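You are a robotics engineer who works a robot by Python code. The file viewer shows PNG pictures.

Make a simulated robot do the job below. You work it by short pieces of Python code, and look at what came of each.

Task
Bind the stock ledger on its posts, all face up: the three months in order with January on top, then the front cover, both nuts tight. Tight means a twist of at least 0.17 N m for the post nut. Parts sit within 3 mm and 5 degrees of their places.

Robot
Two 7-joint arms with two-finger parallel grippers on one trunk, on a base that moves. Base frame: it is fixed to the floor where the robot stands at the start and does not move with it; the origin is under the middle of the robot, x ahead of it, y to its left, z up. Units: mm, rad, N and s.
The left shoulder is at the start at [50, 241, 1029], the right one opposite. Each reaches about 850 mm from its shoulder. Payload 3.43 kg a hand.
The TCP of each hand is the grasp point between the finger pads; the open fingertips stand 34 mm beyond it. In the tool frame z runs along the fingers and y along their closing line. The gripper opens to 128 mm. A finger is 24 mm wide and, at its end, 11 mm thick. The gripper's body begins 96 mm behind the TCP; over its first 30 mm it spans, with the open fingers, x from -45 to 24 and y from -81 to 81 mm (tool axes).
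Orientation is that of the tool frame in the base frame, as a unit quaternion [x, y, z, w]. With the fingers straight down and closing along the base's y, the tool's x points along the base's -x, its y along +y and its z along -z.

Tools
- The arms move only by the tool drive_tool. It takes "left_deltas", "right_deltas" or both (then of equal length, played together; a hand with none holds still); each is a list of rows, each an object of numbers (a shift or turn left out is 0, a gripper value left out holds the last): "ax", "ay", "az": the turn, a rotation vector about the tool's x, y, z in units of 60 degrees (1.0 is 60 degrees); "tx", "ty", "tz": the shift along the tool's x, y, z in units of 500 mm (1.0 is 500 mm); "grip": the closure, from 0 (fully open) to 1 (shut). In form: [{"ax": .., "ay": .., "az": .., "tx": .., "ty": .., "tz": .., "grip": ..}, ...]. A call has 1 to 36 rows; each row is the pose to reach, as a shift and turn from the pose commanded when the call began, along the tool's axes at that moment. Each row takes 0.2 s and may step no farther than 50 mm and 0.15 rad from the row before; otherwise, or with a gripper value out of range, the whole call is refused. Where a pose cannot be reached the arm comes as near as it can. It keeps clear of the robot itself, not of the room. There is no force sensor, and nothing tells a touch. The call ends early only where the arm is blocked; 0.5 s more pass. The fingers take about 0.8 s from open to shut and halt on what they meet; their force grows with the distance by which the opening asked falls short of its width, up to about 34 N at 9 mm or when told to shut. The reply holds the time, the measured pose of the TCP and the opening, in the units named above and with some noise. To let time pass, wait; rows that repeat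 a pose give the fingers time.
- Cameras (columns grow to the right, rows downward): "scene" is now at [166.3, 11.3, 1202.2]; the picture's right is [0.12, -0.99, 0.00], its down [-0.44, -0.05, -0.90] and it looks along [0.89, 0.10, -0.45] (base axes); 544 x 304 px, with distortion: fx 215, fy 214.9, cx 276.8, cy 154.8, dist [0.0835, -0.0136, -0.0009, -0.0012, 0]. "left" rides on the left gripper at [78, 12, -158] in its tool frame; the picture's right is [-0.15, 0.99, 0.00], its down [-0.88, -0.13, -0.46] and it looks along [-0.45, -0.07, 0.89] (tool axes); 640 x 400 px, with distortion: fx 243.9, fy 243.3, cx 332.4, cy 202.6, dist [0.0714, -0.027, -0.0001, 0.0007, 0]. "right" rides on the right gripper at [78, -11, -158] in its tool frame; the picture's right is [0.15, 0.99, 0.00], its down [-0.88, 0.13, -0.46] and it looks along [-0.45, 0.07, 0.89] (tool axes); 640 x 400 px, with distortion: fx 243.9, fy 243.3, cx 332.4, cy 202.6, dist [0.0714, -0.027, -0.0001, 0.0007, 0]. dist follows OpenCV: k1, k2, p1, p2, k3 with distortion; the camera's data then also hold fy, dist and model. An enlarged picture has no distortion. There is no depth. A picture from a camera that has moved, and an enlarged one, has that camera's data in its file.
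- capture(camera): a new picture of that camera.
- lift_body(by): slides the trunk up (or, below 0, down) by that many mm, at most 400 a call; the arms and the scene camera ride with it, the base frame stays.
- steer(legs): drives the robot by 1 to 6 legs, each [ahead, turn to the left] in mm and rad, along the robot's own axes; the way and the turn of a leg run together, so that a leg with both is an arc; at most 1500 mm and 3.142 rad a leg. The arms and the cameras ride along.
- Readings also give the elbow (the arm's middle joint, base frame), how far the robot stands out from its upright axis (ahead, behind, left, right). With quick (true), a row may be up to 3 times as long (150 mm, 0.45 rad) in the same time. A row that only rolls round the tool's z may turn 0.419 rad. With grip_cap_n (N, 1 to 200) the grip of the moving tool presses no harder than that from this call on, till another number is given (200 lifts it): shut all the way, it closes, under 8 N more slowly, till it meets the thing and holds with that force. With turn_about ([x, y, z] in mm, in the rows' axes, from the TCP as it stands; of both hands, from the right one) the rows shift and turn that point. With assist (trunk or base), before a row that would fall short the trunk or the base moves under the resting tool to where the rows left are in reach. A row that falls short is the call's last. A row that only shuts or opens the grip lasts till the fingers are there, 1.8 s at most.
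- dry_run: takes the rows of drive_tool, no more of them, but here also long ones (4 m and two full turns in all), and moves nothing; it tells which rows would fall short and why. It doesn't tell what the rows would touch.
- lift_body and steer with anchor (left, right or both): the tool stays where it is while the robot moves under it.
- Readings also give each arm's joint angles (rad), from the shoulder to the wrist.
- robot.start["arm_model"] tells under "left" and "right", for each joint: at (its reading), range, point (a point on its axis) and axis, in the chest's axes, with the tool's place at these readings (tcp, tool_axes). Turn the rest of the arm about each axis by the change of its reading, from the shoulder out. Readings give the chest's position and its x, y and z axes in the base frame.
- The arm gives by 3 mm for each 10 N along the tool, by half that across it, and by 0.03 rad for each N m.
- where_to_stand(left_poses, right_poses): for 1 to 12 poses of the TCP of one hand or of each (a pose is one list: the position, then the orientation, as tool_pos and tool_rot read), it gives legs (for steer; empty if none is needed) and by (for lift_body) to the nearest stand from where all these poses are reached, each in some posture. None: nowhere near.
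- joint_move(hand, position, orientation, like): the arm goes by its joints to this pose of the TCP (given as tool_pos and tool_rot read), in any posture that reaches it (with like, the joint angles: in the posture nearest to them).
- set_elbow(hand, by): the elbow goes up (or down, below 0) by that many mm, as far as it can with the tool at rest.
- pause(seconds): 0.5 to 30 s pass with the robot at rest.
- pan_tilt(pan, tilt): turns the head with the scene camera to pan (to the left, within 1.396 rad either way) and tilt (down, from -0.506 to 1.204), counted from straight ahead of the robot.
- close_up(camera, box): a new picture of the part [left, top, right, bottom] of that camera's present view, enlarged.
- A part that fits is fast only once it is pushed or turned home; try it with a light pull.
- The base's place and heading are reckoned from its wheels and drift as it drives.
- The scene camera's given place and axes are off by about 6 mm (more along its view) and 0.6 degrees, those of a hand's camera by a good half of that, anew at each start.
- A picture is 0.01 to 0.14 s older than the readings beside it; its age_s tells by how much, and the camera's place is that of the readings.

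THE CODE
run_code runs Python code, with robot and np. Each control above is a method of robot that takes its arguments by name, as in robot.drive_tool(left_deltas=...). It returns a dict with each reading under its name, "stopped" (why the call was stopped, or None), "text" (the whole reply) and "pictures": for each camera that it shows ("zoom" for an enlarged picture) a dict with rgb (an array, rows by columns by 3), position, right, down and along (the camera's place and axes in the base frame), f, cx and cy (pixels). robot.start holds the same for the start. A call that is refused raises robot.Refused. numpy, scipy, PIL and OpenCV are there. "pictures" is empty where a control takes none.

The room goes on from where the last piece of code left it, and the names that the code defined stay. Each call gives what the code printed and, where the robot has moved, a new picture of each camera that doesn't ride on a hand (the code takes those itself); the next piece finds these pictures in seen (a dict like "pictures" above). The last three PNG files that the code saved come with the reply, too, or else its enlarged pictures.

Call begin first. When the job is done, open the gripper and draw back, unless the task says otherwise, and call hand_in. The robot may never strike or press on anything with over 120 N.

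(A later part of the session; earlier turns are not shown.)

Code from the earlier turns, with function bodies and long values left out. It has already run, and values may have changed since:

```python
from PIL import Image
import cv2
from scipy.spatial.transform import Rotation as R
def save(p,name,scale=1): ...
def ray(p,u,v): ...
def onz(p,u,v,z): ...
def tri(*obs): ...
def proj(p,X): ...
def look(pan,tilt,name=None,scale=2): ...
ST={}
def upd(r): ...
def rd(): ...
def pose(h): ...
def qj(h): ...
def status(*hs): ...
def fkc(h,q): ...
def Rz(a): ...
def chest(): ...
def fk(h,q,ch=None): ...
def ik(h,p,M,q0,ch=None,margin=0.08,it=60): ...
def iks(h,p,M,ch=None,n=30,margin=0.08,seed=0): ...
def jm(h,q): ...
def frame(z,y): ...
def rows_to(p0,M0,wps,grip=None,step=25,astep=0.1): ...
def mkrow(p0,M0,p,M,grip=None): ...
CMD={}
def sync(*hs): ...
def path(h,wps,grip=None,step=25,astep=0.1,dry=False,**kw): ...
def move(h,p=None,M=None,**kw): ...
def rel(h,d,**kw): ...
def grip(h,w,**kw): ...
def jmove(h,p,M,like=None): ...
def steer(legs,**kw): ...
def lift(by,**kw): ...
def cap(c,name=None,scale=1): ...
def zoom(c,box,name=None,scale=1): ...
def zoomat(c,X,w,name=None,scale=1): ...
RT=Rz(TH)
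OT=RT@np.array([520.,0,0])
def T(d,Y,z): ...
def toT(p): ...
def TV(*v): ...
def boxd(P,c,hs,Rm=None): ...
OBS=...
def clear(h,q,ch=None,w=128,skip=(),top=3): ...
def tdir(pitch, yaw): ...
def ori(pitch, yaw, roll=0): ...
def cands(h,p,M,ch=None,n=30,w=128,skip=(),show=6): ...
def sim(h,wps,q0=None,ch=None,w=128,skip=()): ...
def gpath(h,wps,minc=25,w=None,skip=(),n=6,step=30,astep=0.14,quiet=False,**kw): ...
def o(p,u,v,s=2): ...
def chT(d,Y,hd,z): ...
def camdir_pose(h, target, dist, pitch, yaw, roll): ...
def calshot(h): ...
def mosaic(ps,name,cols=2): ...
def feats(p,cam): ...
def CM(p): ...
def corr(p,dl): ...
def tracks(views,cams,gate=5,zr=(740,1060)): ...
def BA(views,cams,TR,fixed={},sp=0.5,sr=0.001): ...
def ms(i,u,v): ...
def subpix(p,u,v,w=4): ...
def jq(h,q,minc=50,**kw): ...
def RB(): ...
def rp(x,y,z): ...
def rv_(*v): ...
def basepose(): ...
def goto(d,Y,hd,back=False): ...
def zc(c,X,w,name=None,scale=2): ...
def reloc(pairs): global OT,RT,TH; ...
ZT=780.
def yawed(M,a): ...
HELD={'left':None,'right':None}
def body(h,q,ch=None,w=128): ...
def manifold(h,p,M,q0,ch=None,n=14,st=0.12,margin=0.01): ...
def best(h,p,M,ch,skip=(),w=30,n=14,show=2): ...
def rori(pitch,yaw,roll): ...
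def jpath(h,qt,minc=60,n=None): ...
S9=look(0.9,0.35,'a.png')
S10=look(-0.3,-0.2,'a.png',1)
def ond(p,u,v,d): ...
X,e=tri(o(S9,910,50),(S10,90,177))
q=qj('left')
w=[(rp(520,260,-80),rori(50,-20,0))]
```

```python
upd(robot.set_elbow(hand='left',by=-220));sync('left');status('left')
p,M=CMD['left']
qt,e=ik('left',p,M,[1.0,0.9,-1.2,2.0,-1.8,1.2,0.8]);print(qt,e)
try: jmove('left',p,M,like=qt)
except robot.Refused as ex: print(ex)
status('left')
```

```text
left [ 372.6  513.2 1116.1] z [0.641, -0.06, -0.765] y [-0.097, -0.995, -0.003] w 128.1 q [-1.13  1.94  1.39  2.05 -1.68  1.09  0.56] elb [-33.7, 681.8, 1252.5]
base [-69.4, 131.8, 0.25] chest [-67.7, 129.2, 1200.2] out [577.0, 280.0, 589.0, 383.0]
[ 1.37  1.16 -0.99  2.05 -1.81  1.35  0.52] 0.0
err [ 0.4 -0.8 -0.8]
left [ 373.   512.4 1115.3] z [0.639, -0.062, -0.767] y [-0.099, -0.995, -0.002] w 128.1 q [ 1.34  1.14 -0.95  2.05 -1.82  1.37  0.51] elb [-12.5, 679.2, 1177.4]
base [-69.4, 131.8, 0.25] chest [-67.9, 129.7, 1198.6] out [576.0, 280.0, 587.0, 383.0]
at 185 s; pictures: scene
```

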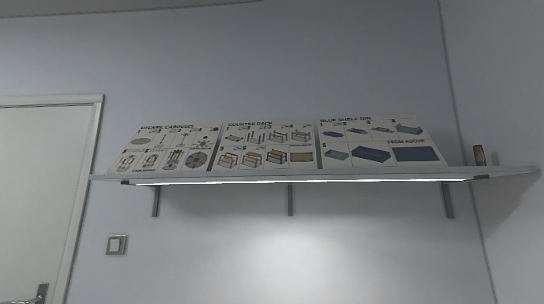

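```python
w=[(rp(480,-130,-110),rori(40,35,0))];sim('right',w,w=10);gpath('right',w,minc=60)
goto(-345,345,0);status()
S11=look(0,0.8,'a.png')
```

```text
sim (242, 'table', 'upper') jm 0.01 err 0.034 q [ 0.7   0.54 -0.33  2.3  -2.25  1.68  0.32]
guard stop (241, 'table', 'upper') 0.0329755157324178 [ 0.7   0.53 -0.33  2.3  -2.26  1.69  0.31]
base -347 344 -1.7 None
left [ 819.4  444.  1116.5] z [0.534, -0.355, -0.767] y [-0.557, -0.831, -0.003] w 128.1 q [ 1.34  1.14 -0.95  2.05 -1.82  1.37  0.51] elb [560.6, 771.4, 1174.8]
right [553.9 179.3 957.6] z [0.774, 0.633, -0.004] y [0.633, -0.774, 0.003] w 9.0 q [-0.61  0.28 -0.11  2.34 -1.57  0.66 -1.36] elb [71.7, 20.4, 940.9]
base [247.6, 317.4, -0.239] chest [249.5, 315.2, 1199.3] out [576.0, 280.0, 587.0, 383.0]
at 192 s; pictures: scene, a.png
```

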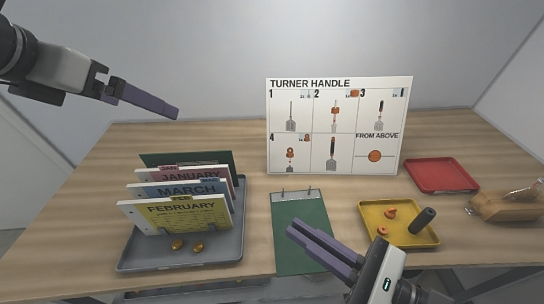

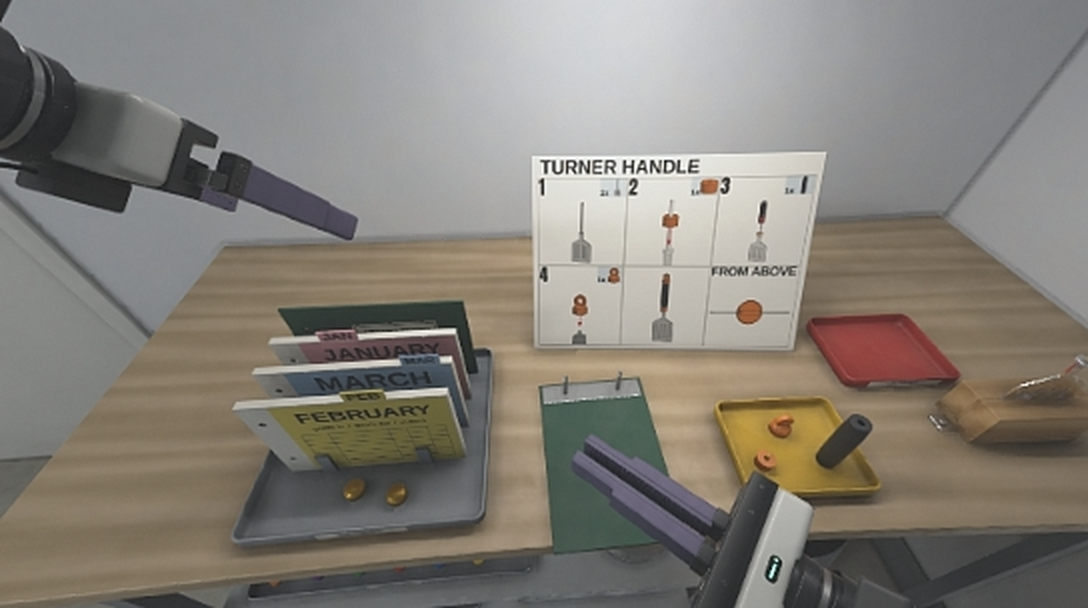

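```python
LM={}
for n,(u,v,z) in dict(e1=(200,574,780),e2=(550,544,780),e3=(1000,529,780),BR=(944,216,780),BL=(224,244,780),cardBR=(796,350,780),cardBL=(536,349,780),yBL=(715,399,802),nutR=(397,493,795),nutL=(354,488,795),sFL=(543,403,784),sFR=(643,396,784)).items():
    LM[n]=onz(*o(S11,u,v),z);print(n,toT(LM[n]))
w=[(rp(520,-100,-170),rori(15,40,0)),(rp(560,-100,-130),rori(40,45,0))];sim('right',w,w=10);gpath('right',w,minc=40)
```

```text
e1 [-34.91 718.89 780.  ]
e2 [-27.35 336.34 780.  ]
e3 [ -15.78 -186.19  780.  ]
BR [ 611.36 -533.46  780.  ]
BL [565.08 983.78 780.  ]
cardBR [251.57 -73.53 780.  ]
cardBL [266.04 352.36 780.  ]
yBL [147.94  93.89 802.  ]
nutR [ 32.8  523.21 795.  ]
nutL [ 41.82 576.94 795.  ]
sFL [159.32 342.08 784.  ]
sFR [166.91 191.28 784.  ]
sim (107, 'ledger', 'body') jm 0.16 err 0 q [ 0.72  0.25 -0.24  1.92 -2.34  1.66 -0.15]
right at [ 211.63  223.15 1070.1 ] q [ 0.73  0.24 -0.22  1.92 -2.34  1.68 -0.16] [(115, 'handle', 'upper'), (143, 'ytray', 'upper'), (147, 'cardback', 'finger')]
at 195 s; pictures: scene
```

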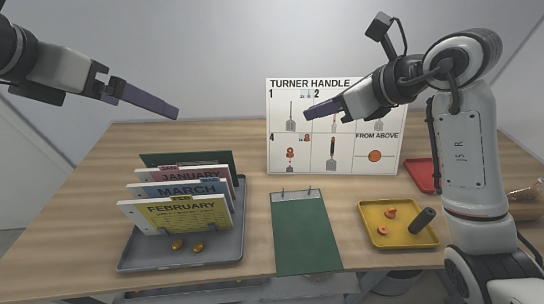

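```python
reloc([((256,-84),LM['cardBR']),((605,-556),LM['BR']),((147,80),LM['yBL']),((-22,330),LM['e2']),((-22,712),LM['e1']),((-22,-195),LM['e3'])])
print(basepose(),{k:toT(v).round().tolist() for k,v in LM.items()})
grip('right',128)
gpath('left',[(T(130,640,1180),ori(50,-10,0))],minc=40)
CAL={'left':[],'right':[],'scene':[]}
cg=T(330,150,900)
VR=[(cg,390,40,10,0),(cg+TV(0,-80,30),370,45,0,0),(cg,370,15,5,0),(cg,370,15,35,0),(cg,390,20,30,60),(cg,390,35,35,-50),(T(160,480,890),400,35,60,0),(T(160,480,890),380,20,40,0),(T(160,480,890),400,55,45,0)]
for v in VR:
    p,M=camdir_pose('right',*v)
    if gpath('right',[(p,M)],minc=35): calshot('right')
mosaic(CAL['right'],'a.png',3)
```

```text
reloc -10.993391871862743 [517.2 -82.7   0. ] res [[-5.0, -3.0], [-2.0, 3.0], [3.0, 3.0], [1.0, -2.0], [0.0, -1.0], [4.0, 0.0]]
(np.float64(-340.93491216482425), np.float64(341.25203559900683), np.float64(-0.047129115874012556)) {'e1': [-22.0, 711.0, 780.0], 'e2': [-21.0, 328.0, 780.0], 'e3': [-18.0, -195.0, 780.0], 'BR': [603.0, -553.0, 780.0], 'BL': [583.0, 965.0, 780.0], 'cardBR': [251.0, -87.0, 780.0], 'cardBL': [273.0, 339.0, 780.0], 'yBL': [150.0, 83.0, 802.0], 'nutR': [42.0, 514.0, 795.0], 'nutL': [52.0, 567.0, 795.0], 'sFL': [166.0, 330.0, 784.0], 'sFR': [171.0, 180.0, 784.0]}
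left at [ 130.94  641.65 1179.6 ] q [ 1.46  1.34 -0.82  2.18 -1.67  1.57  0.67] [(185, 'rack', 'finger'), (193, 'shelf', 'cam'), (369, 'table', 'finger')]
right at [ 184.34  127.09 1063.1 ] q [ 0.65  0.51 -0.36  2.22 -2.6   1.7   0.48] [(143, 'handle', 'upper'), (155, 'cardback', 'finger'), (169, 'ytray', 'upper')]
right at [ 206.28   72.37 1087.  ] q [ 0.88  0.66 -0.48  2.08 -2.47  1.76  0.65] [(164, 'cardback', 'finger'), (167, 'handle', 'upper'), (173, 'card', 'finger')]
guard stop (96, 'handle', 'body') 0.09422078703583439 [-0.22 -0.39  0.09  2.33 -2.85  0.87 -0.63]
right at [175.48  44.79 975.1 ] q [-0.04  1.   -0.13  1.93 -1.43  0.42 -0.76] [(70, 'handle', 'body'), (105, 'cardback', 'finger'), (110, 'card', 'finger')]
right at [170.35  32.38 990.2 ] q [-0.06  1.17 -0.13  2.05 -1.8   0.39  0.82] [(53, 'handle', 'body'), (117, 'ytray', 'finger'), (129, 'card', 'finger')]
right at [ 176.06   73.22 1037.6 ] q [ 0.56  1.16 -0.46  2.06 -1.82  0.89 -0.87] [(139, 'handle', 'body'), (143, 'cardback', 'finger'), (156, 'card', 'finger')]
right at [  71.75  335.95 1046.3 ] q [ 0.74  0.53 -0.74  2.3  -2.18  1.28  0.2 ] [(103, 'rack', 'finger'), (138, 'handle', 'upper'), (172, 'ytray', 'upper')]
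guard stop (84, 'rack', 'finger') 0.03823872628982413 [-0.58 -0.39 -0.46  2.48 -2.85  1.08 -0.86]
right at [  84.18  407.23 1092.3 ] q [ 1.23  0.08 -0.95  1.97 -2.19  1.8   0.69] [(105, 'rack', 'finger'), (178, 'handle', 'upper'), (227, 'ledger', 'upper')]
at 213 s; pictures: scene, a.png
```

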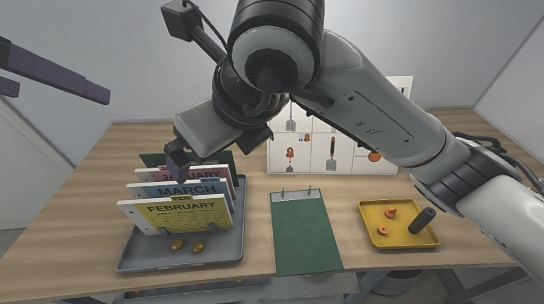

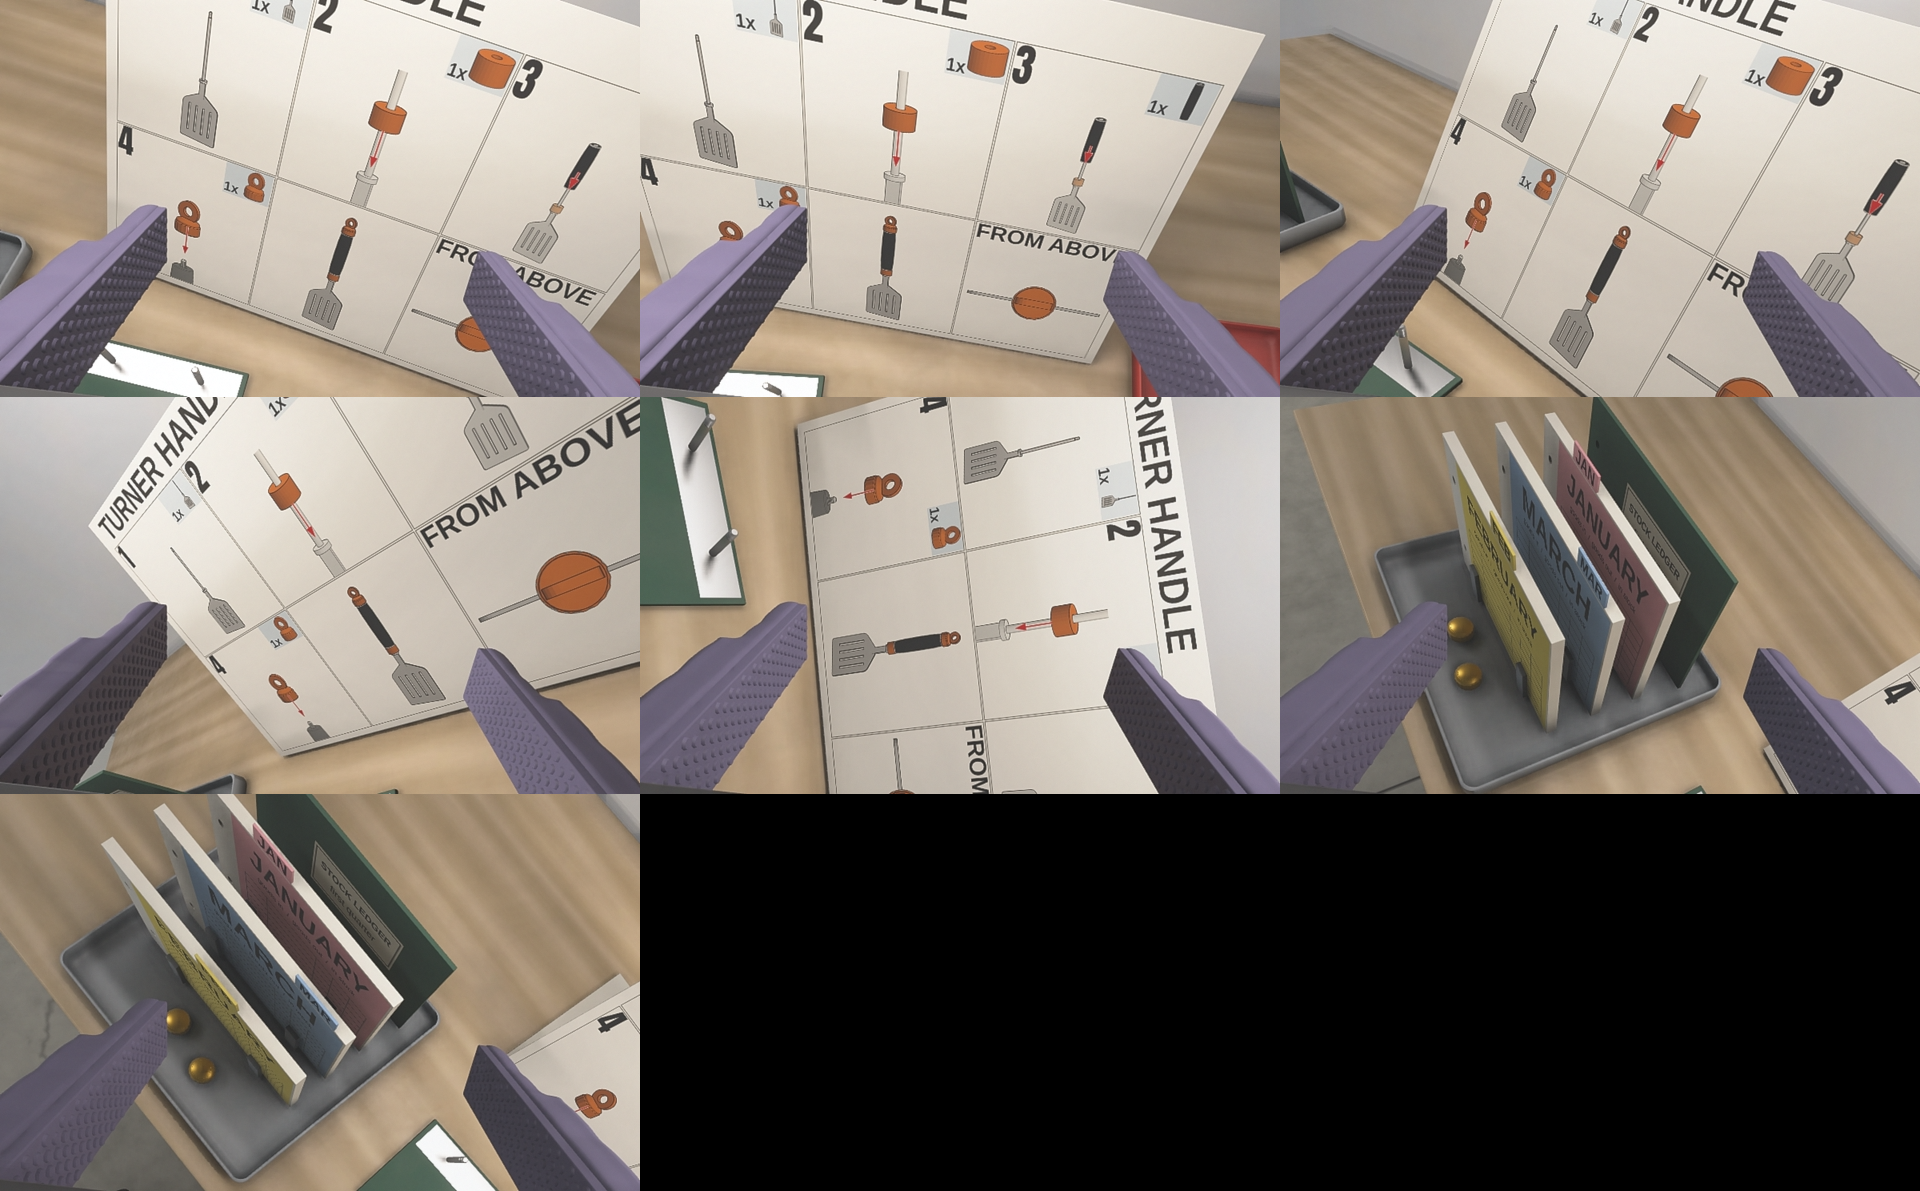

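```python
RPARK=(T(120,-20,1090),ori(35,25,0))
gpath('right',[(T(120,250,1100),ori(45,40,0)),RPARK],minc=35)
for pan,tilt,box in [(0,0.8,[255,65,425,185]),(0.3,0.8,[170,130,340,260]),(-0.25,0.55,[200,120,370,240])]:
    robot.pan_tilt(pan=pan,tilt=tilt)
    for X,wd in [(T(330,130,900),190),(T(150,530,860),170)]:
        if pan==-0.25 and wd==170:continue
        CAL['scene'].append(zoomat('scene',X,wd))
cg=T(330,200,900);rk=T(150,530,880)
VL=[(rk,400,50,-15,0),(rk+TV(0,80,0),360,45,-15,0),(cg,420,35,-45,0),(cg,400,45,-20,0),(cg,400,20,-40,-50),(cg,420,40,-30,60)]
for v in VL:
    p,M=camdir_pose('left',*v)
    if gpath('left',[(p,M)],minc=35): calshot('left')
mosaic(CAL['left']+CAL['scene'],'a.png',4)
```

```text
right at [ 120.71  -20.96 1091.4 ] q [-0.11  1.22  0.44  2.18 -1.69  1.07 -0.  ] [(173, 'rod', 'body'), (193, 'handle', 'finger'), (210, 'cardback', 'finger')]
guard stop (88, 'rack', 'finger') 0.15380657982578264 [ 1.65  1.37 -1.26  2.5  -1.72  1.39  0.94]
guard stop (64, 'rack', 'finger') 0.12756279235664575 [ 1.56  1.89 -1.55  2.5  -1.83  0.86  0.47]
left at [ 197.83  327.74 1069.2 ] q [ 1.2   0.65 -1.13  2.02 -2.25  1.06  0.6 ] [(89, 'rack', 'finger'), (131, 'cardback', 'finger'), (167, 'card', 'finger')]
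left at [ 196.23  245.23 1081.9 ] q [ 1.39  0.14 -1.23  1.75 -2.44  1.61  1.11] [(132, 'rack', 'finger'), (149, 'cardback', 'finger'), (185, 'card', 'finger')]
guard stop (-11, 'rack', 'finger') 0 [ 0.68  0.7  -0.98  2.14 -2.85  0.79  1.58]
left at [ 156.86  264.37 1068.3 ] q [ 1.55  0.35 -1.48  2.02 -2.37  1.35  0.21] [(146, 'rack', 'body'), (173, 'ledger', 'finger'), (181, 'cardback', 'finger')]
at 230 s; pictures: scene
```

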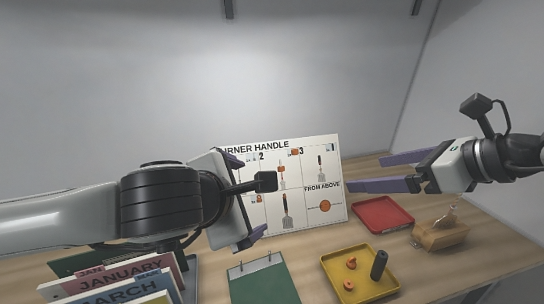

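```python
for v in [(T(230,330,850),400,55,-40,0),(T(170,500,880),400,65,-30,0),(T(170,540,880),400,60,-10,0)]:
    p,M=camdir_pose('left',*v)
    if gpath('left',[(p,M)],minc=35): calshot('left')
V=CAL['left']+CAL['right']+CAL['scene'];cams=['left']*len(CAL['left'])+['right']*len(CAL['right'])+['scene']*len(CAL['scene'])
TR=tracks(V,cams,gate=7);D2,E2,X2=BA(V,cams,TR,sp=0.6)
print(E2*[1e3,1e3,1e3,1,1,1])
```

```text
left at [ 145.71  396.77 1051.5 ] q [ 1.36  0.75 -1.18  2.11 -1.96  1.38  0.67] [(53, 'rack', 'finger'), (194, 'cardback', 'finger'), (196, 'ledger', 'finger')]
left at [ 105.44  533.81 1097.3 ] q [ 1.44  1.07 -1.02  2.19 -1.62  1.6   0.61] [(97, 'rack', 'finger'), (220, 'shelf', 'cam'), (281, 'table', 'finger')]
left at [  81.84  553.57 1091.1 ] q [ 1.44  1.14 -1.03  2.4  -1.77  1.66  1.07] [(91, 'rack', 'finger'), (252, 'shelf', 'cam'), (275, 'table', 'finger')]
tracks 1948 obs per view [386 425 353 141  70  74 553 454 495 356 433  64 127 472 302 437 300 403] median px 0.08775413536282223
left mrad [-2.27 -1.36  2.45] mm [ 1.59 -2.3  -1.21] sd [0.99 0.95 1.  ] [0.57 0.56 0.68]
right mrad [0.32 2.86 4.45] mm [-0.72  1.37  0.36] sd [0.81 0.8  0.98] [0.45 0.45 0.64]
scene mrad [10.24 -2.77  5.79] mm [9.15 0.4  5.42] sd [1.25 1.11 1.05] [0.75 0.89 0.88]
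view dev rms [0.6  0.66 0.68 0.34 0.28 0.4 ]
[[ 0.98  0.91  1.34 -0.14  0.22 -0.91]
 [-0.2  -0.43 -1.4  -0.5  -0.07  0.43]
 [ 0.35 -0.41  0.36  0.68 -0.14  0.12]
 [-0.24  0.16  0.38  0.23 -0.61  0.64]
 [-1.22 -0.63 -0.75 -0.5   0.51  0.19]
 [ 0.28  0.36  0.14  0.26  0.05 -0.5 ]
 [-0.53 -1.03 -0.03  0.43 -0.06 -0.31]
 [ 0.17  0.25 -0.59 -0.01  0.18 -0.7 ]
 [ 0.73  1.24  0.79  0.44 -0.2   0.41]
 [ 0.2   0.58 -1.12 -0.44 -0.44  0.17]
 [ 0.75 -1.66  0.94 -0.62  0.05 -0.1 ]
 [ 0.    0.37  0.36  0.06 -0.1   0.62]
 [-1.32  0.31 -0.23  0.11  0.61 -0.07]
 [ 0.01 -0.08  0.12  0.19 -0.01  0.03]
 [ 0.6  -0.08 -0.4  -0.07  0.02 -0.03]
 [-0.06  0.33 -0.18  0.04  0.13 -0.02]
 [-0.1  -0.03  0.12 -0.04 -0.07 -0.08]
 [-0.35 -0.17  0.4  -0.03 -0.05  0.15]]
at 235 s; pictures: scene, 294_zoom.png, 296_zoom.png, 298_zoom.png
```

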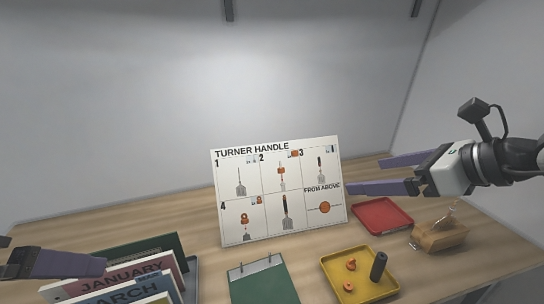

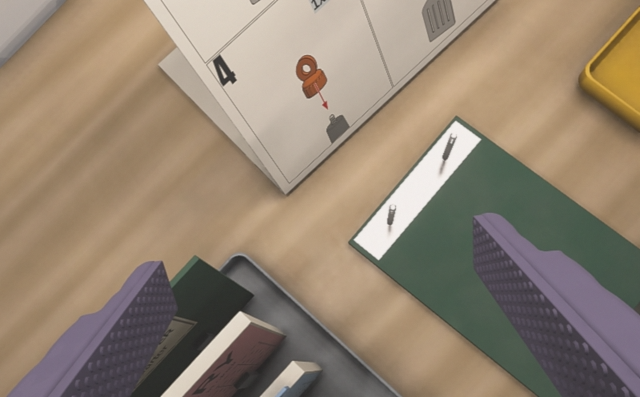

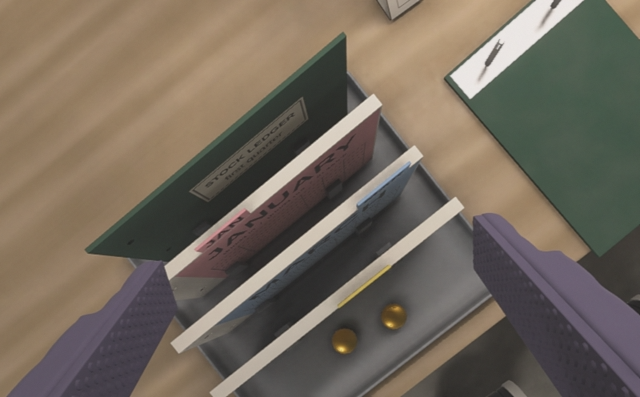

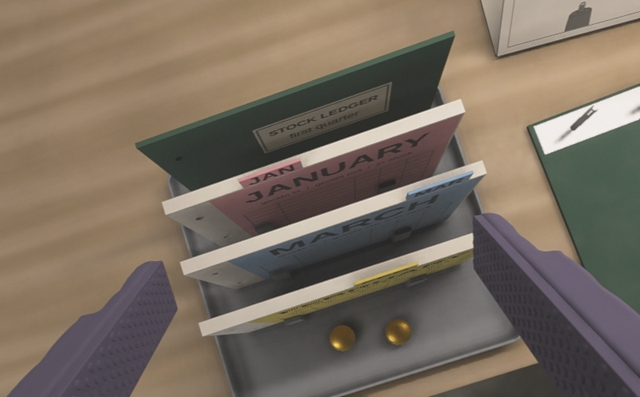

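```python
DC=dict(D2)
VC=[corr(p,DC[c]+E2[i]) for i,(p,c) in enumerate(zip(V,cams))]
def R5(u,v): return (VC[11],u-1280,v-397)
def R6(u,v): return (VC[12],u,v-794)
L3=lambda u,v:(VC[3],u,v);L4=lambda u,v:(VC[4],u,v);L5=lambda u,v:(VC[5],u,v)
pts=dict(febTRf=[R5(1549,645),R6(297,1086),L4(463,207)],febTRb=[R5(1564,641),R6(306,1078),L4(457,198)],
marTRf=[R5(1608,621),R6(346,1045),L4(422,155),L5(486,174)],marTRb=[R5(1624,617),R6(355,1037),L4(415,146),L5(482,161)],
janTRf=[R5(1664,603),R6(395,1007),L4(381,104),L5(465,112)],janTRb=[R5(1679,599),R6(403,1000),L4(375,95),L5(461,100)],
covTR=[R5(1737,582),R6(456,968),L4(345,34),L5(453,33)],
febTLf=[R5(1443,434),R6(102,845),L5(205,335)],febTLb=[R5(1454,432),R6(113,838),L5(199,324)],
marTLf=[R5(1496,424),R6(154,811),L4(179,352),L5(186,275)],marTLb=[R5(1507,422),R6(165,804),L4(171,343),L5(181,262)],
janTLf=[R5(1545,415),L5(168,213)],janTLb=[R5(1555,413),L5(163,202)],covTL=[L4(87,250),L5(137,144)],
nutR=[R5(1468,675),R6(201,1070),L4(393,317),L5(398,332)],nutL=[R5(1461,628),R6(178,1021),L4(344,341),L5(342,338)],
cardBL=[L3(287,193),L5(499,55),L4(391,20)],boardBL=[L3(349,242),L4(445,78),L5(529,126),R6(434,1120)],febBR=[R5(1551,729),R6(294,1104)])
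PW={}
for n,ob in pts.items():
    X,e=tri(*ob);PW[n]=X;print(n,toT(X),max(e))
cardpts=X2[(toT(OT)[0]+((X2-OT)@RT)[:,0]>250)&(((X2-OT)@RT)[:,1]<350)];Pc=(cardpts-OT)@RT
co=np.linalg.lstsq(np.c_[np.ones(len(Pc)),Pc[:,1],Pc[:,2]-780],Pc[:,0],rcond=None)[0];print('card plane d=',co,Pc.min(0),Pc.max(0))
```

```text
febTRf [ 97.07 428.03 930.18] 1.24
febTRb [105.65 427.71 931.02] 0.59
marTRf [141.33 429.62 932.86] 1.95
marTRb [150.58 429.4  933.14] 0.65
janTRf [186.18 429.85 932.44] 2.44
janTRb [194.88 429.48 933.03] 0.63
covTR [236.79 423.11 941.59] 0.83
febTLf [ 94.89 645.12 932.93] 0.55
febTLb [104.13 647.17 931.17] 1.13
marTLf [139.69 646.54 932.25] 1.24
marTLb [149.24 647.22 931.82] 1.1
janTLf [184.31 645.89 932.81] 0.08
janTLb [193.77 647.3  931.97] 0.59
covTL [233.44 649.81 943.56] 0.03
nutR [ 51.71 508.35 791.85] 0.51
nutL [ 62.54 560.74 792.01] 1.0
cardBL [280.25 332.6  783.11] 1.45
boardBL [203.04 328.57 786.6 ] 0.46
febBR [101.49 427.49 793.03] 0.17
card plane d= [269.3    0.05   0.5 ] [ 252.61 -172.73  743.71] [ 715.43  346.29 1051.56]
at 235 s; pictures: none, as the robot has not moved
```

```python
cBL,cBR,cTL=np.array([281,335,780.]),np.array([260,-88,780.]),np.array([415,328,1042.])
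ey=(cBL-cBR)/np.linalg.norm(cBL-cBR);ez=(cTL-cBL);ez-=ey*(ez@ey);hc=np.linalg.norm(ez);ez/=hc
OBS['cardback']=lambda P:boxd(P,(440,120,860),(45,210,92))
OBS['rack']=lambda P:np.minimum(boxd(P,(140,538,790),(135,140,12)),boxd(P,(167,537,865),(73,114,85)))
OBS['ledger']=lambda P:boxd(P,(92,252,805),(115,82,25))
OBS['table']=lambda P:boxd(P,(292,180,ZT-20),(310,790,20))
LPARK=(T(120,740,1150),ori(55,0,0))
gpath('left',[LPARK],minc=35)
AL=30
def padpts(p,M,d0,Y0=429.5,L=218,z0=783,H=150):
    return np.array([M.T@(T(d0,Y,z)-p) for Y in np.linspace(Y0,Y0+L,8) for z in np.linspace(z0,z0+H,6)])
Mr=ori(AL,90.45,0);pr=T(146,443.5,903)
Mflat=ori(0,AL,90)
def tilt(M,deg): return R.from_rotvec(TV(0,1,0)*np.radians(deg)).as_matrix()@M   # spine end down
for zc_ in (1200,1130):
    ch=(np.r_[chest()[0][:2],zc_],chest()[1]);HELD['right']=None
    q=sim('right',[(pr-Mr[:,2]*80+[0,0,60],Mr),(pr-Mr[:,2]*80,Mr),(pr,Mr)],ch=ch,w=28,skip=('rack',))
    HELD['right']=padpts(pr,Mr,146)
    q=sim('right',[(pr+[0,0,190],Mr)],q0=q,ch=ch,w=8,skip=('rack','table'))
    q=sim('right',[(T(140,250,1090),Mr),(T(90,200,1040),ori(10,45,70)),(T(60,195,960),Mflat),(T(0,195,870),tilt(Mflat,5)),(T(0,195,825),tilt(Mflat,5))],q0=q,ch=ch,w=8,skip=('ledger',))
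HELD['right']=None
```

```text
left at [ 118.79  741.97 1150.3 ] q [ 1.4   1.58 -0.89  2.1  -1.65  1.49  0.57] [(168, 'rack', 'finger'), (201, 'shelf', 'cam'), (336, 'table', 'finger')]
sim (84, 'ledger', 'body') jm 0.32 err 0 q [ 0.76  0.17 -0.89  1.34 -1.64  1.06 -0.99]
sim (90, 'ledger', 'held') jm 0.57 err 0 q [ 1.07  0.17 -0.8   1.51 -1.6   1.25 -0.59]
sim (15, 'rack', 'held') jm 0.13 err 0 q [-0.49  0.72 -0.58  1.97 -2.36 -0.38  1.13]
sim (70, 'handle', 'fore') jm 0.32 err 0 q [ 0.87  0.2  -0.88  1.45 -1.63  1.11 -0.82]
sim (73, 'handle', 'upper') jm 0.55 err 0 q [ 1.22  0.15 -0.77  1.48 -1.54  1.31 -0.5 ]
sim (15, 'rack', 'held') jm 0.01 err 0.013 q [-0.68  0.6  -0.3   2.23 -2.81 -0.11  1.52]
at 237 s; pictures: scene
```

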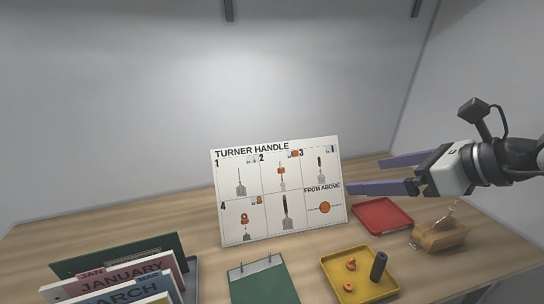

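```python
for zc_,al,dx in [(1200,30,0),(1200,42,0),(1130,30,0),(1130,42,0)]:
    ch=(np.r_[chest()[0][:2],zc_],chest()[1]);print(zc_,al)
    for q in manifold('right',T(0,195,825),tilt(ori(0,al,90),5),np.array([-0.6,0.2,0.1,2.1,-1.2,0.6,-0.2]),ch,st=0.35,n=5): print('  ',q,fkc('right',q)[2][3].round())
print(fkc('right',q)[2][5])
```

```text
1200 30
   [-0.61  0.51 -0.35  1.97 -0.    0.29 -1.34] [ -92. -388. -234.]
   [-0.64  0.45 -0.29  1.97 -0.26  0.29 -1.12] [-102. -372. -237.]
   [-0.66  0.39 -0.24  1.97 -0.51  0.32 -0.9 ] [-111. -354. -241.]
   [-0.68  0.3  -0.17  1.97 -0.77  0.37 -0.69] [-120. -331. -244.]
   [-0.69  0.19 -0.09  1.97 -1.    0.46 -0.51] [-129. -299. -248.]
   [-0.7   0.04  0.01  1.97 -1.22  0.6  -0.37] [-133. -255. -251.]
   [-0.68 -0.14  0.14  1.97 -1.39  0.78 -0.3 ] [-129. -202. -251.]
   [-0.64 -0.32  0.29  1.97 -1.54  0.98 -0.27] [-111. -148. -249.]
   [-0.62 -0.39  0.34  1.97 -1.58  1.05 -0.27] [-102. -129. -247.]
1200 42
   [-0.46  0.75 -0.48  1.91  0.    0.39 -1.17] [ -37. -446. -217.]
   [-0.5   0.68 -0.39  1.91 -0.25  0.4  -0.96] [ -53. -430. -225.]
   [-0.54  0.6  -0.3   1.91 -0.5   0.44 -0.75] [ -68. -410. -233.]
   [-0.57  0.49 -0.21  1.91 -0.74  0.5  -0.56] [ -82. -385. -242.]
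   [-0.59  0.37 -0.11  1.91 -0.97  0.6  -0.39] [ -96. -351. -251.]
   [-0.6   0.21  0.01  1.91 -1.18  0.74 -0.27] [-105. -307. -261.]
   [-0.59  0.03  0.15  1.91 -1.36  0.92 -0.2 ] [-105. -254. -269.]
   [-0.55 -0.16  0.29  1.91 -1.51  1.11 -0.16] [ -93. -199. -273.]
   [-0.47 -0.33  0.45  1.91 -1.64  1.31 -0.16] [ -69. -148. -271.]
   [-0.44 -0.39  0.51  1.91 -1.69  1.38 -0.17] [ -59. -132. -270.]
1130 30
   [-0.7   0.55 -0.27  2.23 -0.22  0.1  -1.09] [-106. -399. -217.]
   [-0.7   0.52 -0.25  2.23 -0.47  0.11 -0.85] [-111. -392. -219.]
   [-0.71  0.49 -0.22  2.23 -0.72  0.13 -0.61] [-116. -383. -221.]
   [-0.73  0.44 -0.19  2.23 -0.98  0.17 -0.38] [-123. -370. -224.]
   [-0.74  0.35 -0.14  2.23 -1.21  0.26 -0.18] [-133. -346. -229.]
   [-0.76  0.2  -0.06  2.23 -1.4   0.4  -0.06] [-144. -303. -235.]
   [-0.76  0.    0.05  2.23 -1.53  0.61 -0.01] [-149. -244. -239.]
   [-0.73 -0.21  0.16  2.23 -1.63  0.83 -0.02] [-139. -180. -239.]
   [-0.69 -0.39  0.28  2.23 -1.7   1.02 -0.04] [-120. -128. -235.]
1130 42
   [-0.57  0.82 -0.34  2.17 -0.11  0.23 -0.99] [ -50. -462. -194.]
   [-0.59  0.76 -0.29  2.17 -0.36  0.25 -0.76] [ -61. -452. -200.]
   [-0.61  0.7  -0.24  2.17 -0.61  0.28 -0.53] [ -72. -438. -207.]
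   [-0.63  0.62 -0.18  2.17 -0.86  0.33 -0.32] [ -85. -418. -217.]
   [-0.65  0.5  -0.1   2.17 -1.09  0.44 -0.14] [-100. -389. -229.]
   [-0.66  0.34 -0.    2.17 -1.28  0.59 -0.01] [-114. -345. -243.]
   [-0.65  0.15  0.11  2.17 -1.44  0.79  0.06] [-120. -288. -256.]
   [-0.62 -0.06  0.22  2.17 -1.56  1.    0.08] [-113. -226. -264.]
   [-0.56 -0.27  0.35  2.17 -1.66  1.22  0.07] [ -93. -166. -266.]
   [-0.5  -0.39  0.45  2.17 -1.73  1.36  0.05] [ -73. -131. -263.]
[ 178.81 -293.29 -289.66]
at 237 s; pictures: none, as the robot has not moved
```

```python
AL=35
Mr=ori(AL,90.45,0);Mflat=ori(0,AL,90)
pr=T(146,442,903)
grip('right',30)
gpath('right',[(T(146,250,1040),ori(35,60,0)),(pr-Mr[:,2]*100+[0,0,20],Mr),(pr-Mr[:,2]*70,Mr)],minc=8);
robot.pan_tilt(pan=0.15,tilt=0.85)
Zr=zoom('right',[220,90,440,228],'a.png',2);Zs=zc('scene',T(150,430,900),120,'b.png')
```

```text
guard stop (4, 'rack', 'finger') 0 [ 0.83  0.32 -0.86  1.49 -1.63  1.18 -0.87]
at 242 s; pictures: scene, a.png, b.png
```

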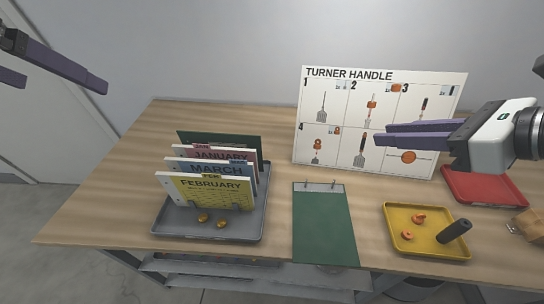

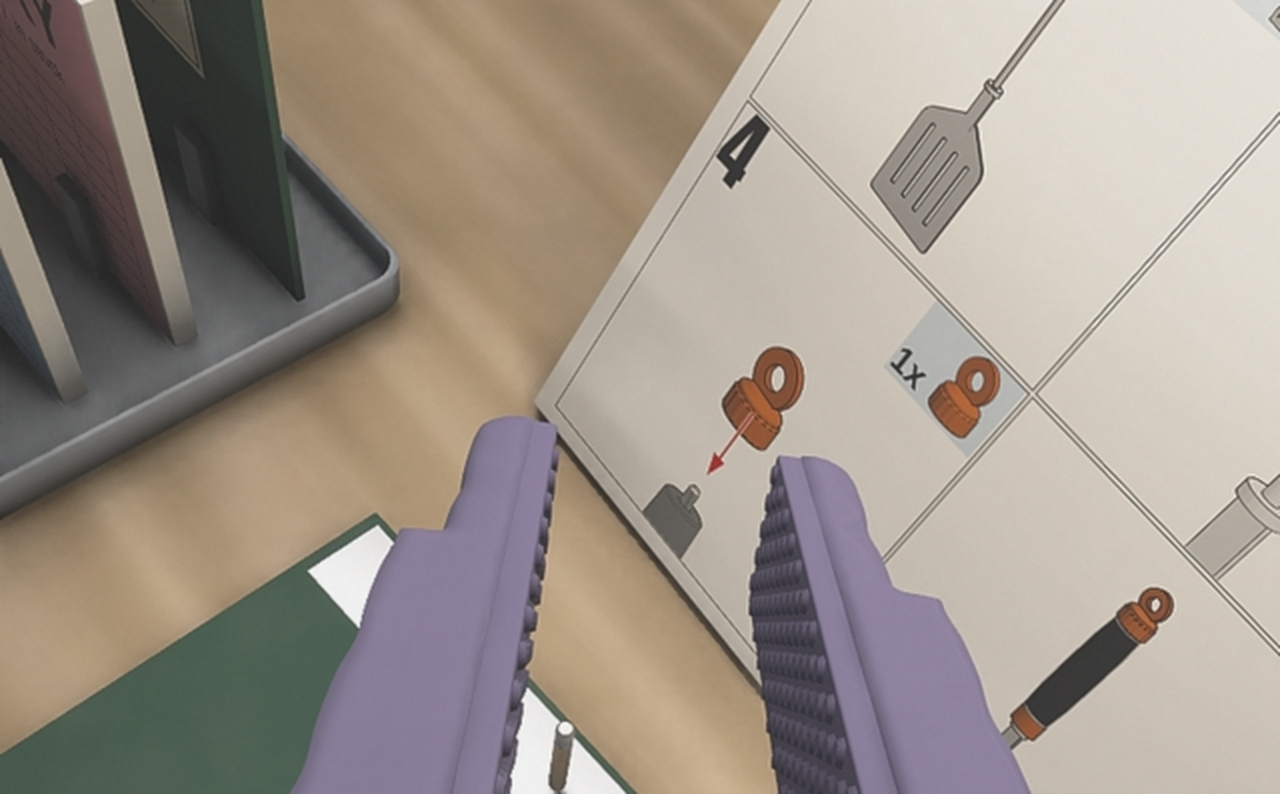

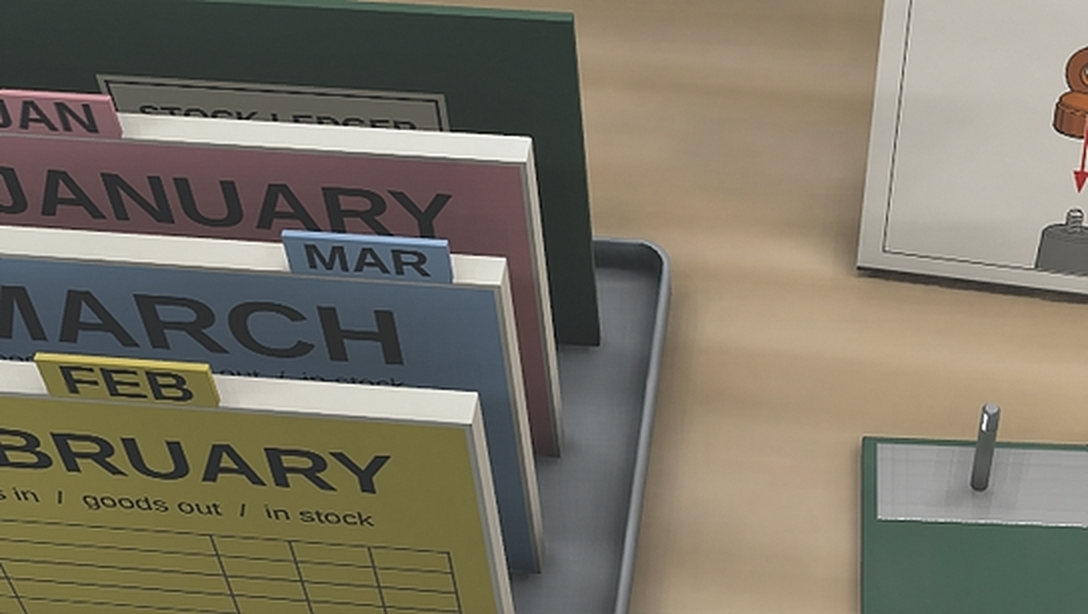

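```python
gpath('right',[(T(146,250,1040),ori(35,60,0)),(pr-Mr[:,2]*100+[0,0,20],Mr),(pr-Mr[:,2]*70,Mr)],minc=0);
def mark(p,Xs,name,s=2,col=(255,0,0)):
    im=cv2.resize(p['rgb'],None,fx=s,fy=s,interpolation=cv2.INTER_CUBIC)
    for u,v in proj(p,Xs):
        u,v=(u+.5)*s-.5,(v+.5)*s-.5
        if abs(u)<5000 and abs(v)<5000: cv2.drawMarker(im,(int(round(u)),int(round(v))),col,cv2.MARKER_CROSS,12,1)
    Image.fromarray(im).save(name)
Zr=corr(zoom('right',[220,90,440,228]),DC['right'])
p,M=pose('right');mark(Zr,[PW['marTRf'],PW['marTRb'],PW['janTRf'],PW['febTRb']]+[p+M@[12,s*15,34] for s in(-1,1)],'a.png')
```

```text
right at [146.93 384.17 943.9 ] q [ 0.83  0.32 -0.86  1.49 -1.62  1.18 -0.88] [(4, 'rack', 'finger'), (109, 'ledger', 'finger'), (115, 'handle', 'upper')]
at 245 s; pictures: scene, a.png
```

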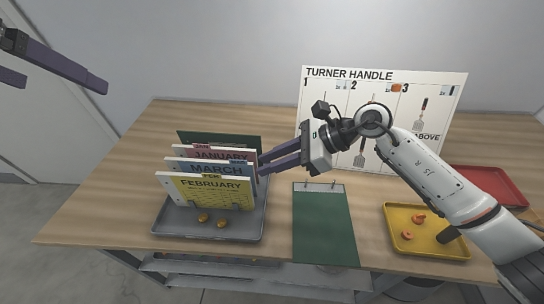

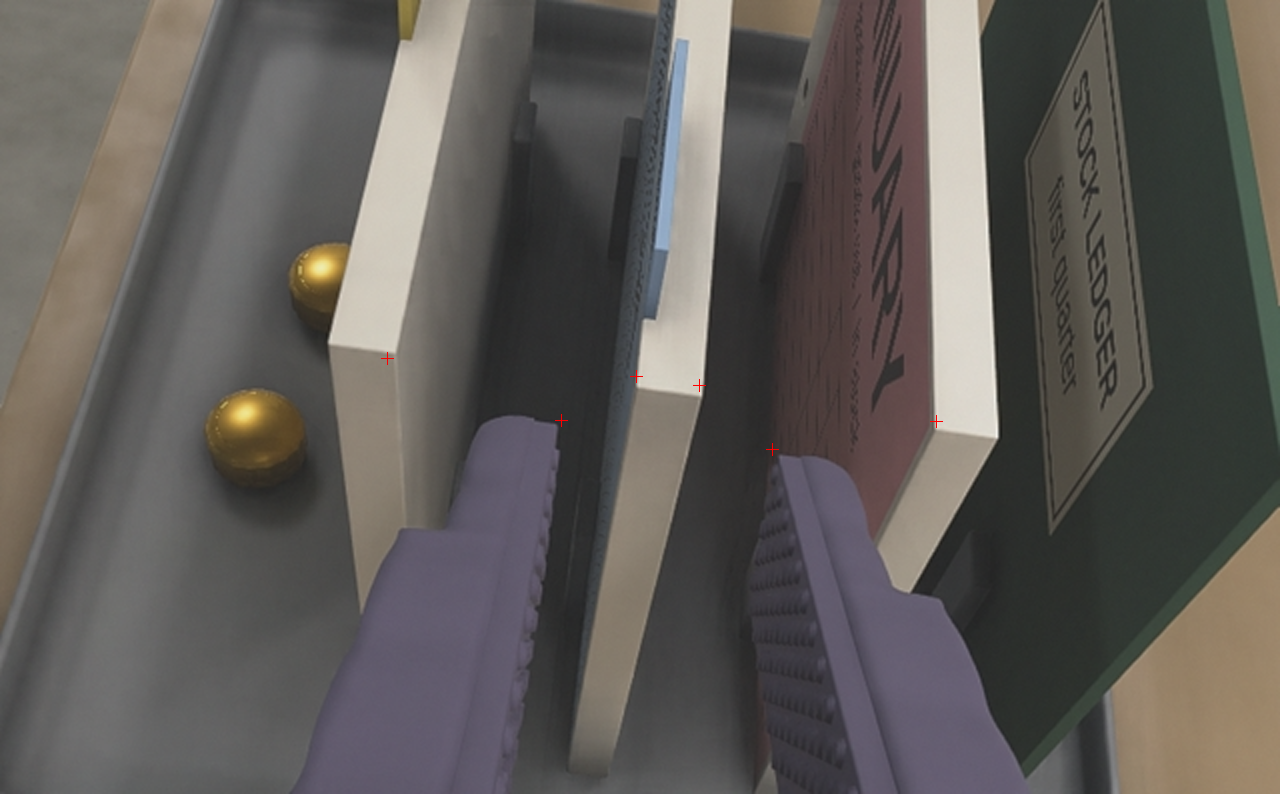

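```python
gpath('right',[(pr,Mr)],minc=10,skip=('rack',),step=12)
print(grip('right',16));print(grip('right',0,grip_cap_n=200));rd();print(pose('right')[0]-CMD['right'][0],ST['right_grip_width'])
Zr=zoom('right',[170,0,490,240],'a.png',1.5)
```

```text
right at [145.19 441.9  902.6 ] q [ 0.81  0.18 -0.94  1.35 -1.7   1.08 -0.91] [(93, 'ledger', 'body'), (94, 'table', 'finger'), (109, 'card', 'body')]
16.2
9.7
[-0.81  0.06 -0.4 ] 9.7
at 250 s; pictures: scene, a.png
```

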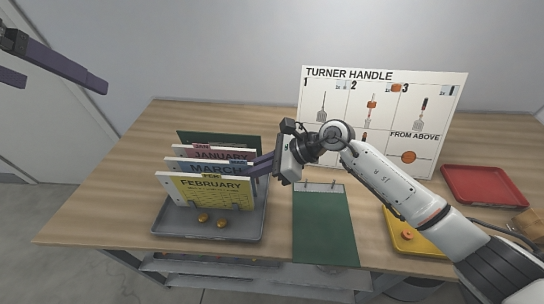

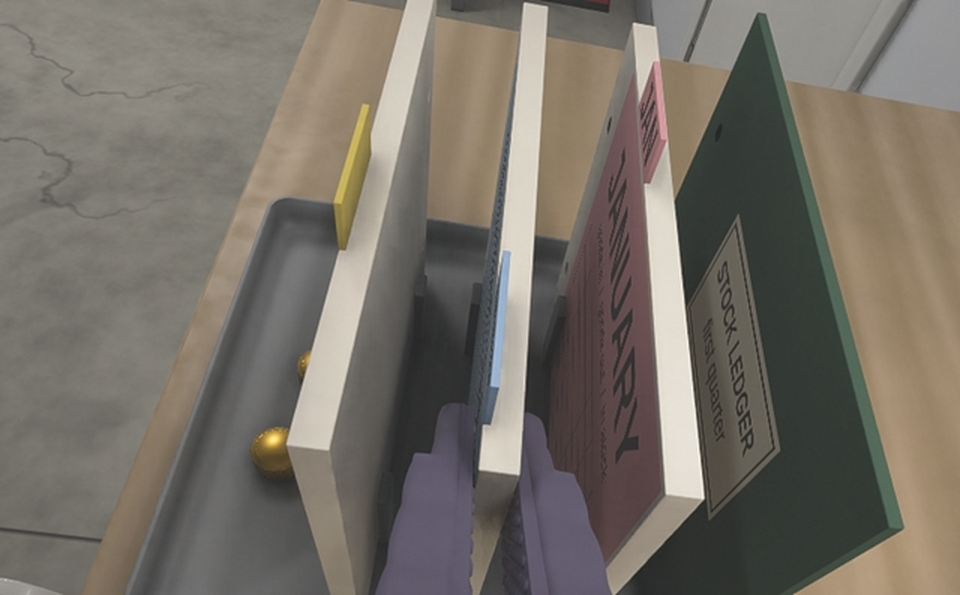

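```python
HELD['right']=padpts(pr,Mr,146)
H0=Zr
rel('right',[0,0,15],step=5);H1=zoom('right',[170,0,490,240]);print(pose('right')[0]-CMD['right'][0])
gpath('right',[(pr+[0,0,70],Mr)],minc=-5,skip=('rack',),step=10);H2=zoom('right',[170,0,490,240]);print(pose('right')[0]-CMD['right'][0])
mosaic([H0,H1,H2],'a.png',3)
```

```text
[ 0.49 -1.14  0.1 ]
right at [146.92 442.95 971.8 ] q [ 0.9   0.18 -0.89  1.45 -1.7   1.17 -0.75] [(67, 'table', 'held'), (93, 'ledger', 'held'), (119, 'handle', 'upper')]
[ 1.09  0.76 -1.2 ]
at 253 s; pictures: scene, a.png
```

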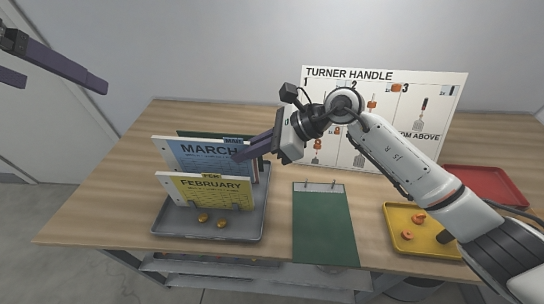

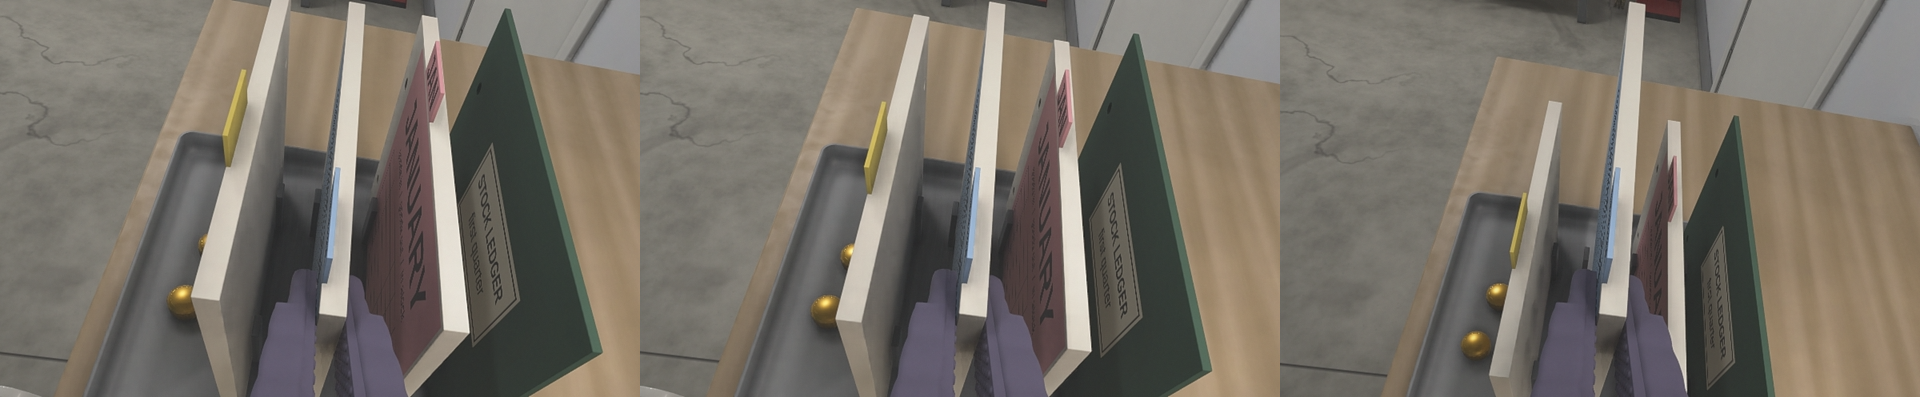

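```python
def toflat(dpad,ztop=200):
    p=CMD['right'][0];t=toT(p)
    w=[(T(t[0],t[1],903+ztop),Mr),(T(min(t[0],150),250,903+ztop),Mr),(T(110,190,1070),ori(15,55,55)),(T(70,190,1010),Mflat),(T(0,200,920),Mflat)]
    return w
w=toflat(146)
q=sim('right',w[:1],w=10,skip=('rack',));sim('right',w[1:],q0=q,w=10)
```

```text
sim (93, 'table', 'held') jm 0.55 err 0 q [ 1.13  0.15 -0.81  1.49 -1.63  1.32 -0.54]
sim (28, 'rack', 'held') jm 0.14 err 0 q [-0.47  0.93 -0.57  2.23 -2.07 -0.37  0.91]
at 253 s; pictures: none, as the robot has not moved
```

```python
gpath('right',w[:1],minc=10,skip=('rack',),step=15)
gpath('right',w[1:3],minc=15,step=20,astep=0.09);status('right')
for q in manifold('right',*CMD['right'],qj('right'),st=0.35,n=5): print('  ',q,fkc('right',q)[2][3].round(),clear('right',q,None,10)[0])
```

```text
right at [ 148.17  441.77 1103.7 ] q [ 1.14  0.16 -0.83  1.49 -1.62  1.31 -0.54] [(157, 'handle', 'upper'), (174, 'ledger', 'held'), (191, 'shelf', 'fore')]
right at [ 110.71  188.88 1070.3 ] q [ 0.23  0.96 -0.24  2.23 -1.59  0.7   0.53] [(85, 'rack', 'held'), (117, 'card', 'held'), (150, 'cardback', 'held')]
right [ 661.9   81.6 1070.3] z [0.692, 0.673, -0.262] y [0.243, -0.558, -0.793] w 9.7 q [ 0.23  0.96 -0.24  2.23 -1.59  0.7   0.53] elb [237.8, -189.3, 1028.5]
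base [247.6, 317.3, -0.239] chest [250.2, 314.5, 1202.7] out [488.0, 280.0, 612.0, 567.0]
   [ 1.13  1.35 -1.36  2.24 -1.14  0.19  0.3 ] [ 131. -539.  -34.] (83, 'rack', 'held')
   [ 0.92  1.33 -1.13  2.24 -1.25  0.24  0.39] [ 128. -538.  -49.] (83, 'rack', 'held')
   [ 0.7   1.3  -0.89  2.24 -1.35  0.3   0.45] [ 124. -535.  -67.] (83, 'rack', 'held')
   [ 0.5   1.23 -0.65  2.24 -1.43  0.39  0.5 ] [ 119. -530.  -92.] (83, 'rack', 'held')
   [ 0.33  1.12 -0.43  2.24 -1.52  0.52  0.53] [ 114. -517. -128.] (83, 'rack', 'held')
   [ 0.22  0.96 -0.24  2.24 -1.6   0.7   0.53] [ 109. -492. -173.] (83, 'rack', 'held')
   [ 0.17  0.76 -0.09  2.24 -1.68  0.91  0.51] [ 108. -452. -220.] (83, 'rack', 'held')
   [ 0.16  0.54  0.03  2.24 -1.76  1.13  0.47] [ 113. -400. -260.] (83, 'rack', 'held')
   [ 0.18  0.31  0.14  2.24 -1.85  1.36  0.42] [ 123. -339. -286.] (83, 'rack', 'held')
   [ 0.23  0.1   0.25  2.24 -1.94  1.57  0.34] [ 138. -276. -296.] (83, 'rack', 'held')
   [ 0.29 -0.11  0.36  2.24 -2.05  1.78  0.25] [ 156. -214. -291.] (83, 'rack', 'held')
at 263 s; pictures: scene
```

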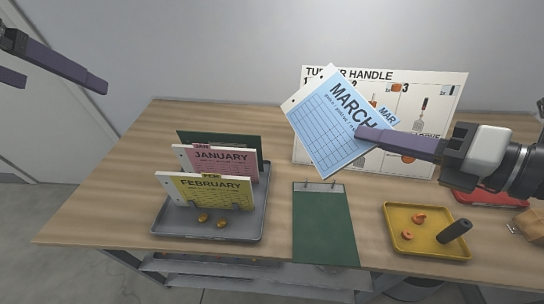

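```python
def elbow(h,by):
    keep=CMD[h];upd(robot.set_elbow(hand=h,by=float(by)));CMD[h]=keep;print('q',qj(h),'off',pose(h)[0]-keep[0])
elbow('right',-95)
w2=[(T(80,200,1000),Mflat),(T(10,205,910),Mflat),(T(-40,205,875),tilt(Mflat,4))]
sim('right',w2,w=10)
gpath('right',w2,minc=12,step=20,astep=0.09);status('right')
```

```text
q [ 0.17  0.46  0.07  2.23 -1.79  1.22  0.45] off [ 0.58 -1.43 -0.2 ]
sim (24, 'ledger', 'held') jm 0.18 err 0 q [-0.83 -0.05  0.11  2.16 -1.36  0.8  -0.24]
right at [-41.03 205.45 875.2 ] q [-0.83 -0.08  0.13  2.16 -1.37  0.83 -0.24] [(25, 'ledger', 'held'), (75, 'table', 'held'), (88, 'rack', 'held')]
right [516.1 126.8 875.2] z [0.911, 0.408, -0.054] y [-0.066, 0.016, -0.998] w 9.7 q [-0.83 -0.08  0.13  2.16 -1.37  0.83 -0.24] elb [37.2, 142.4, 979.3]
base [247.6, 317.4, -0.239] chest [248.1, 315.0, 1204.2] out [469.0, 280.0, 612.0, 318.0]
at 270 s; pictures: scene
```

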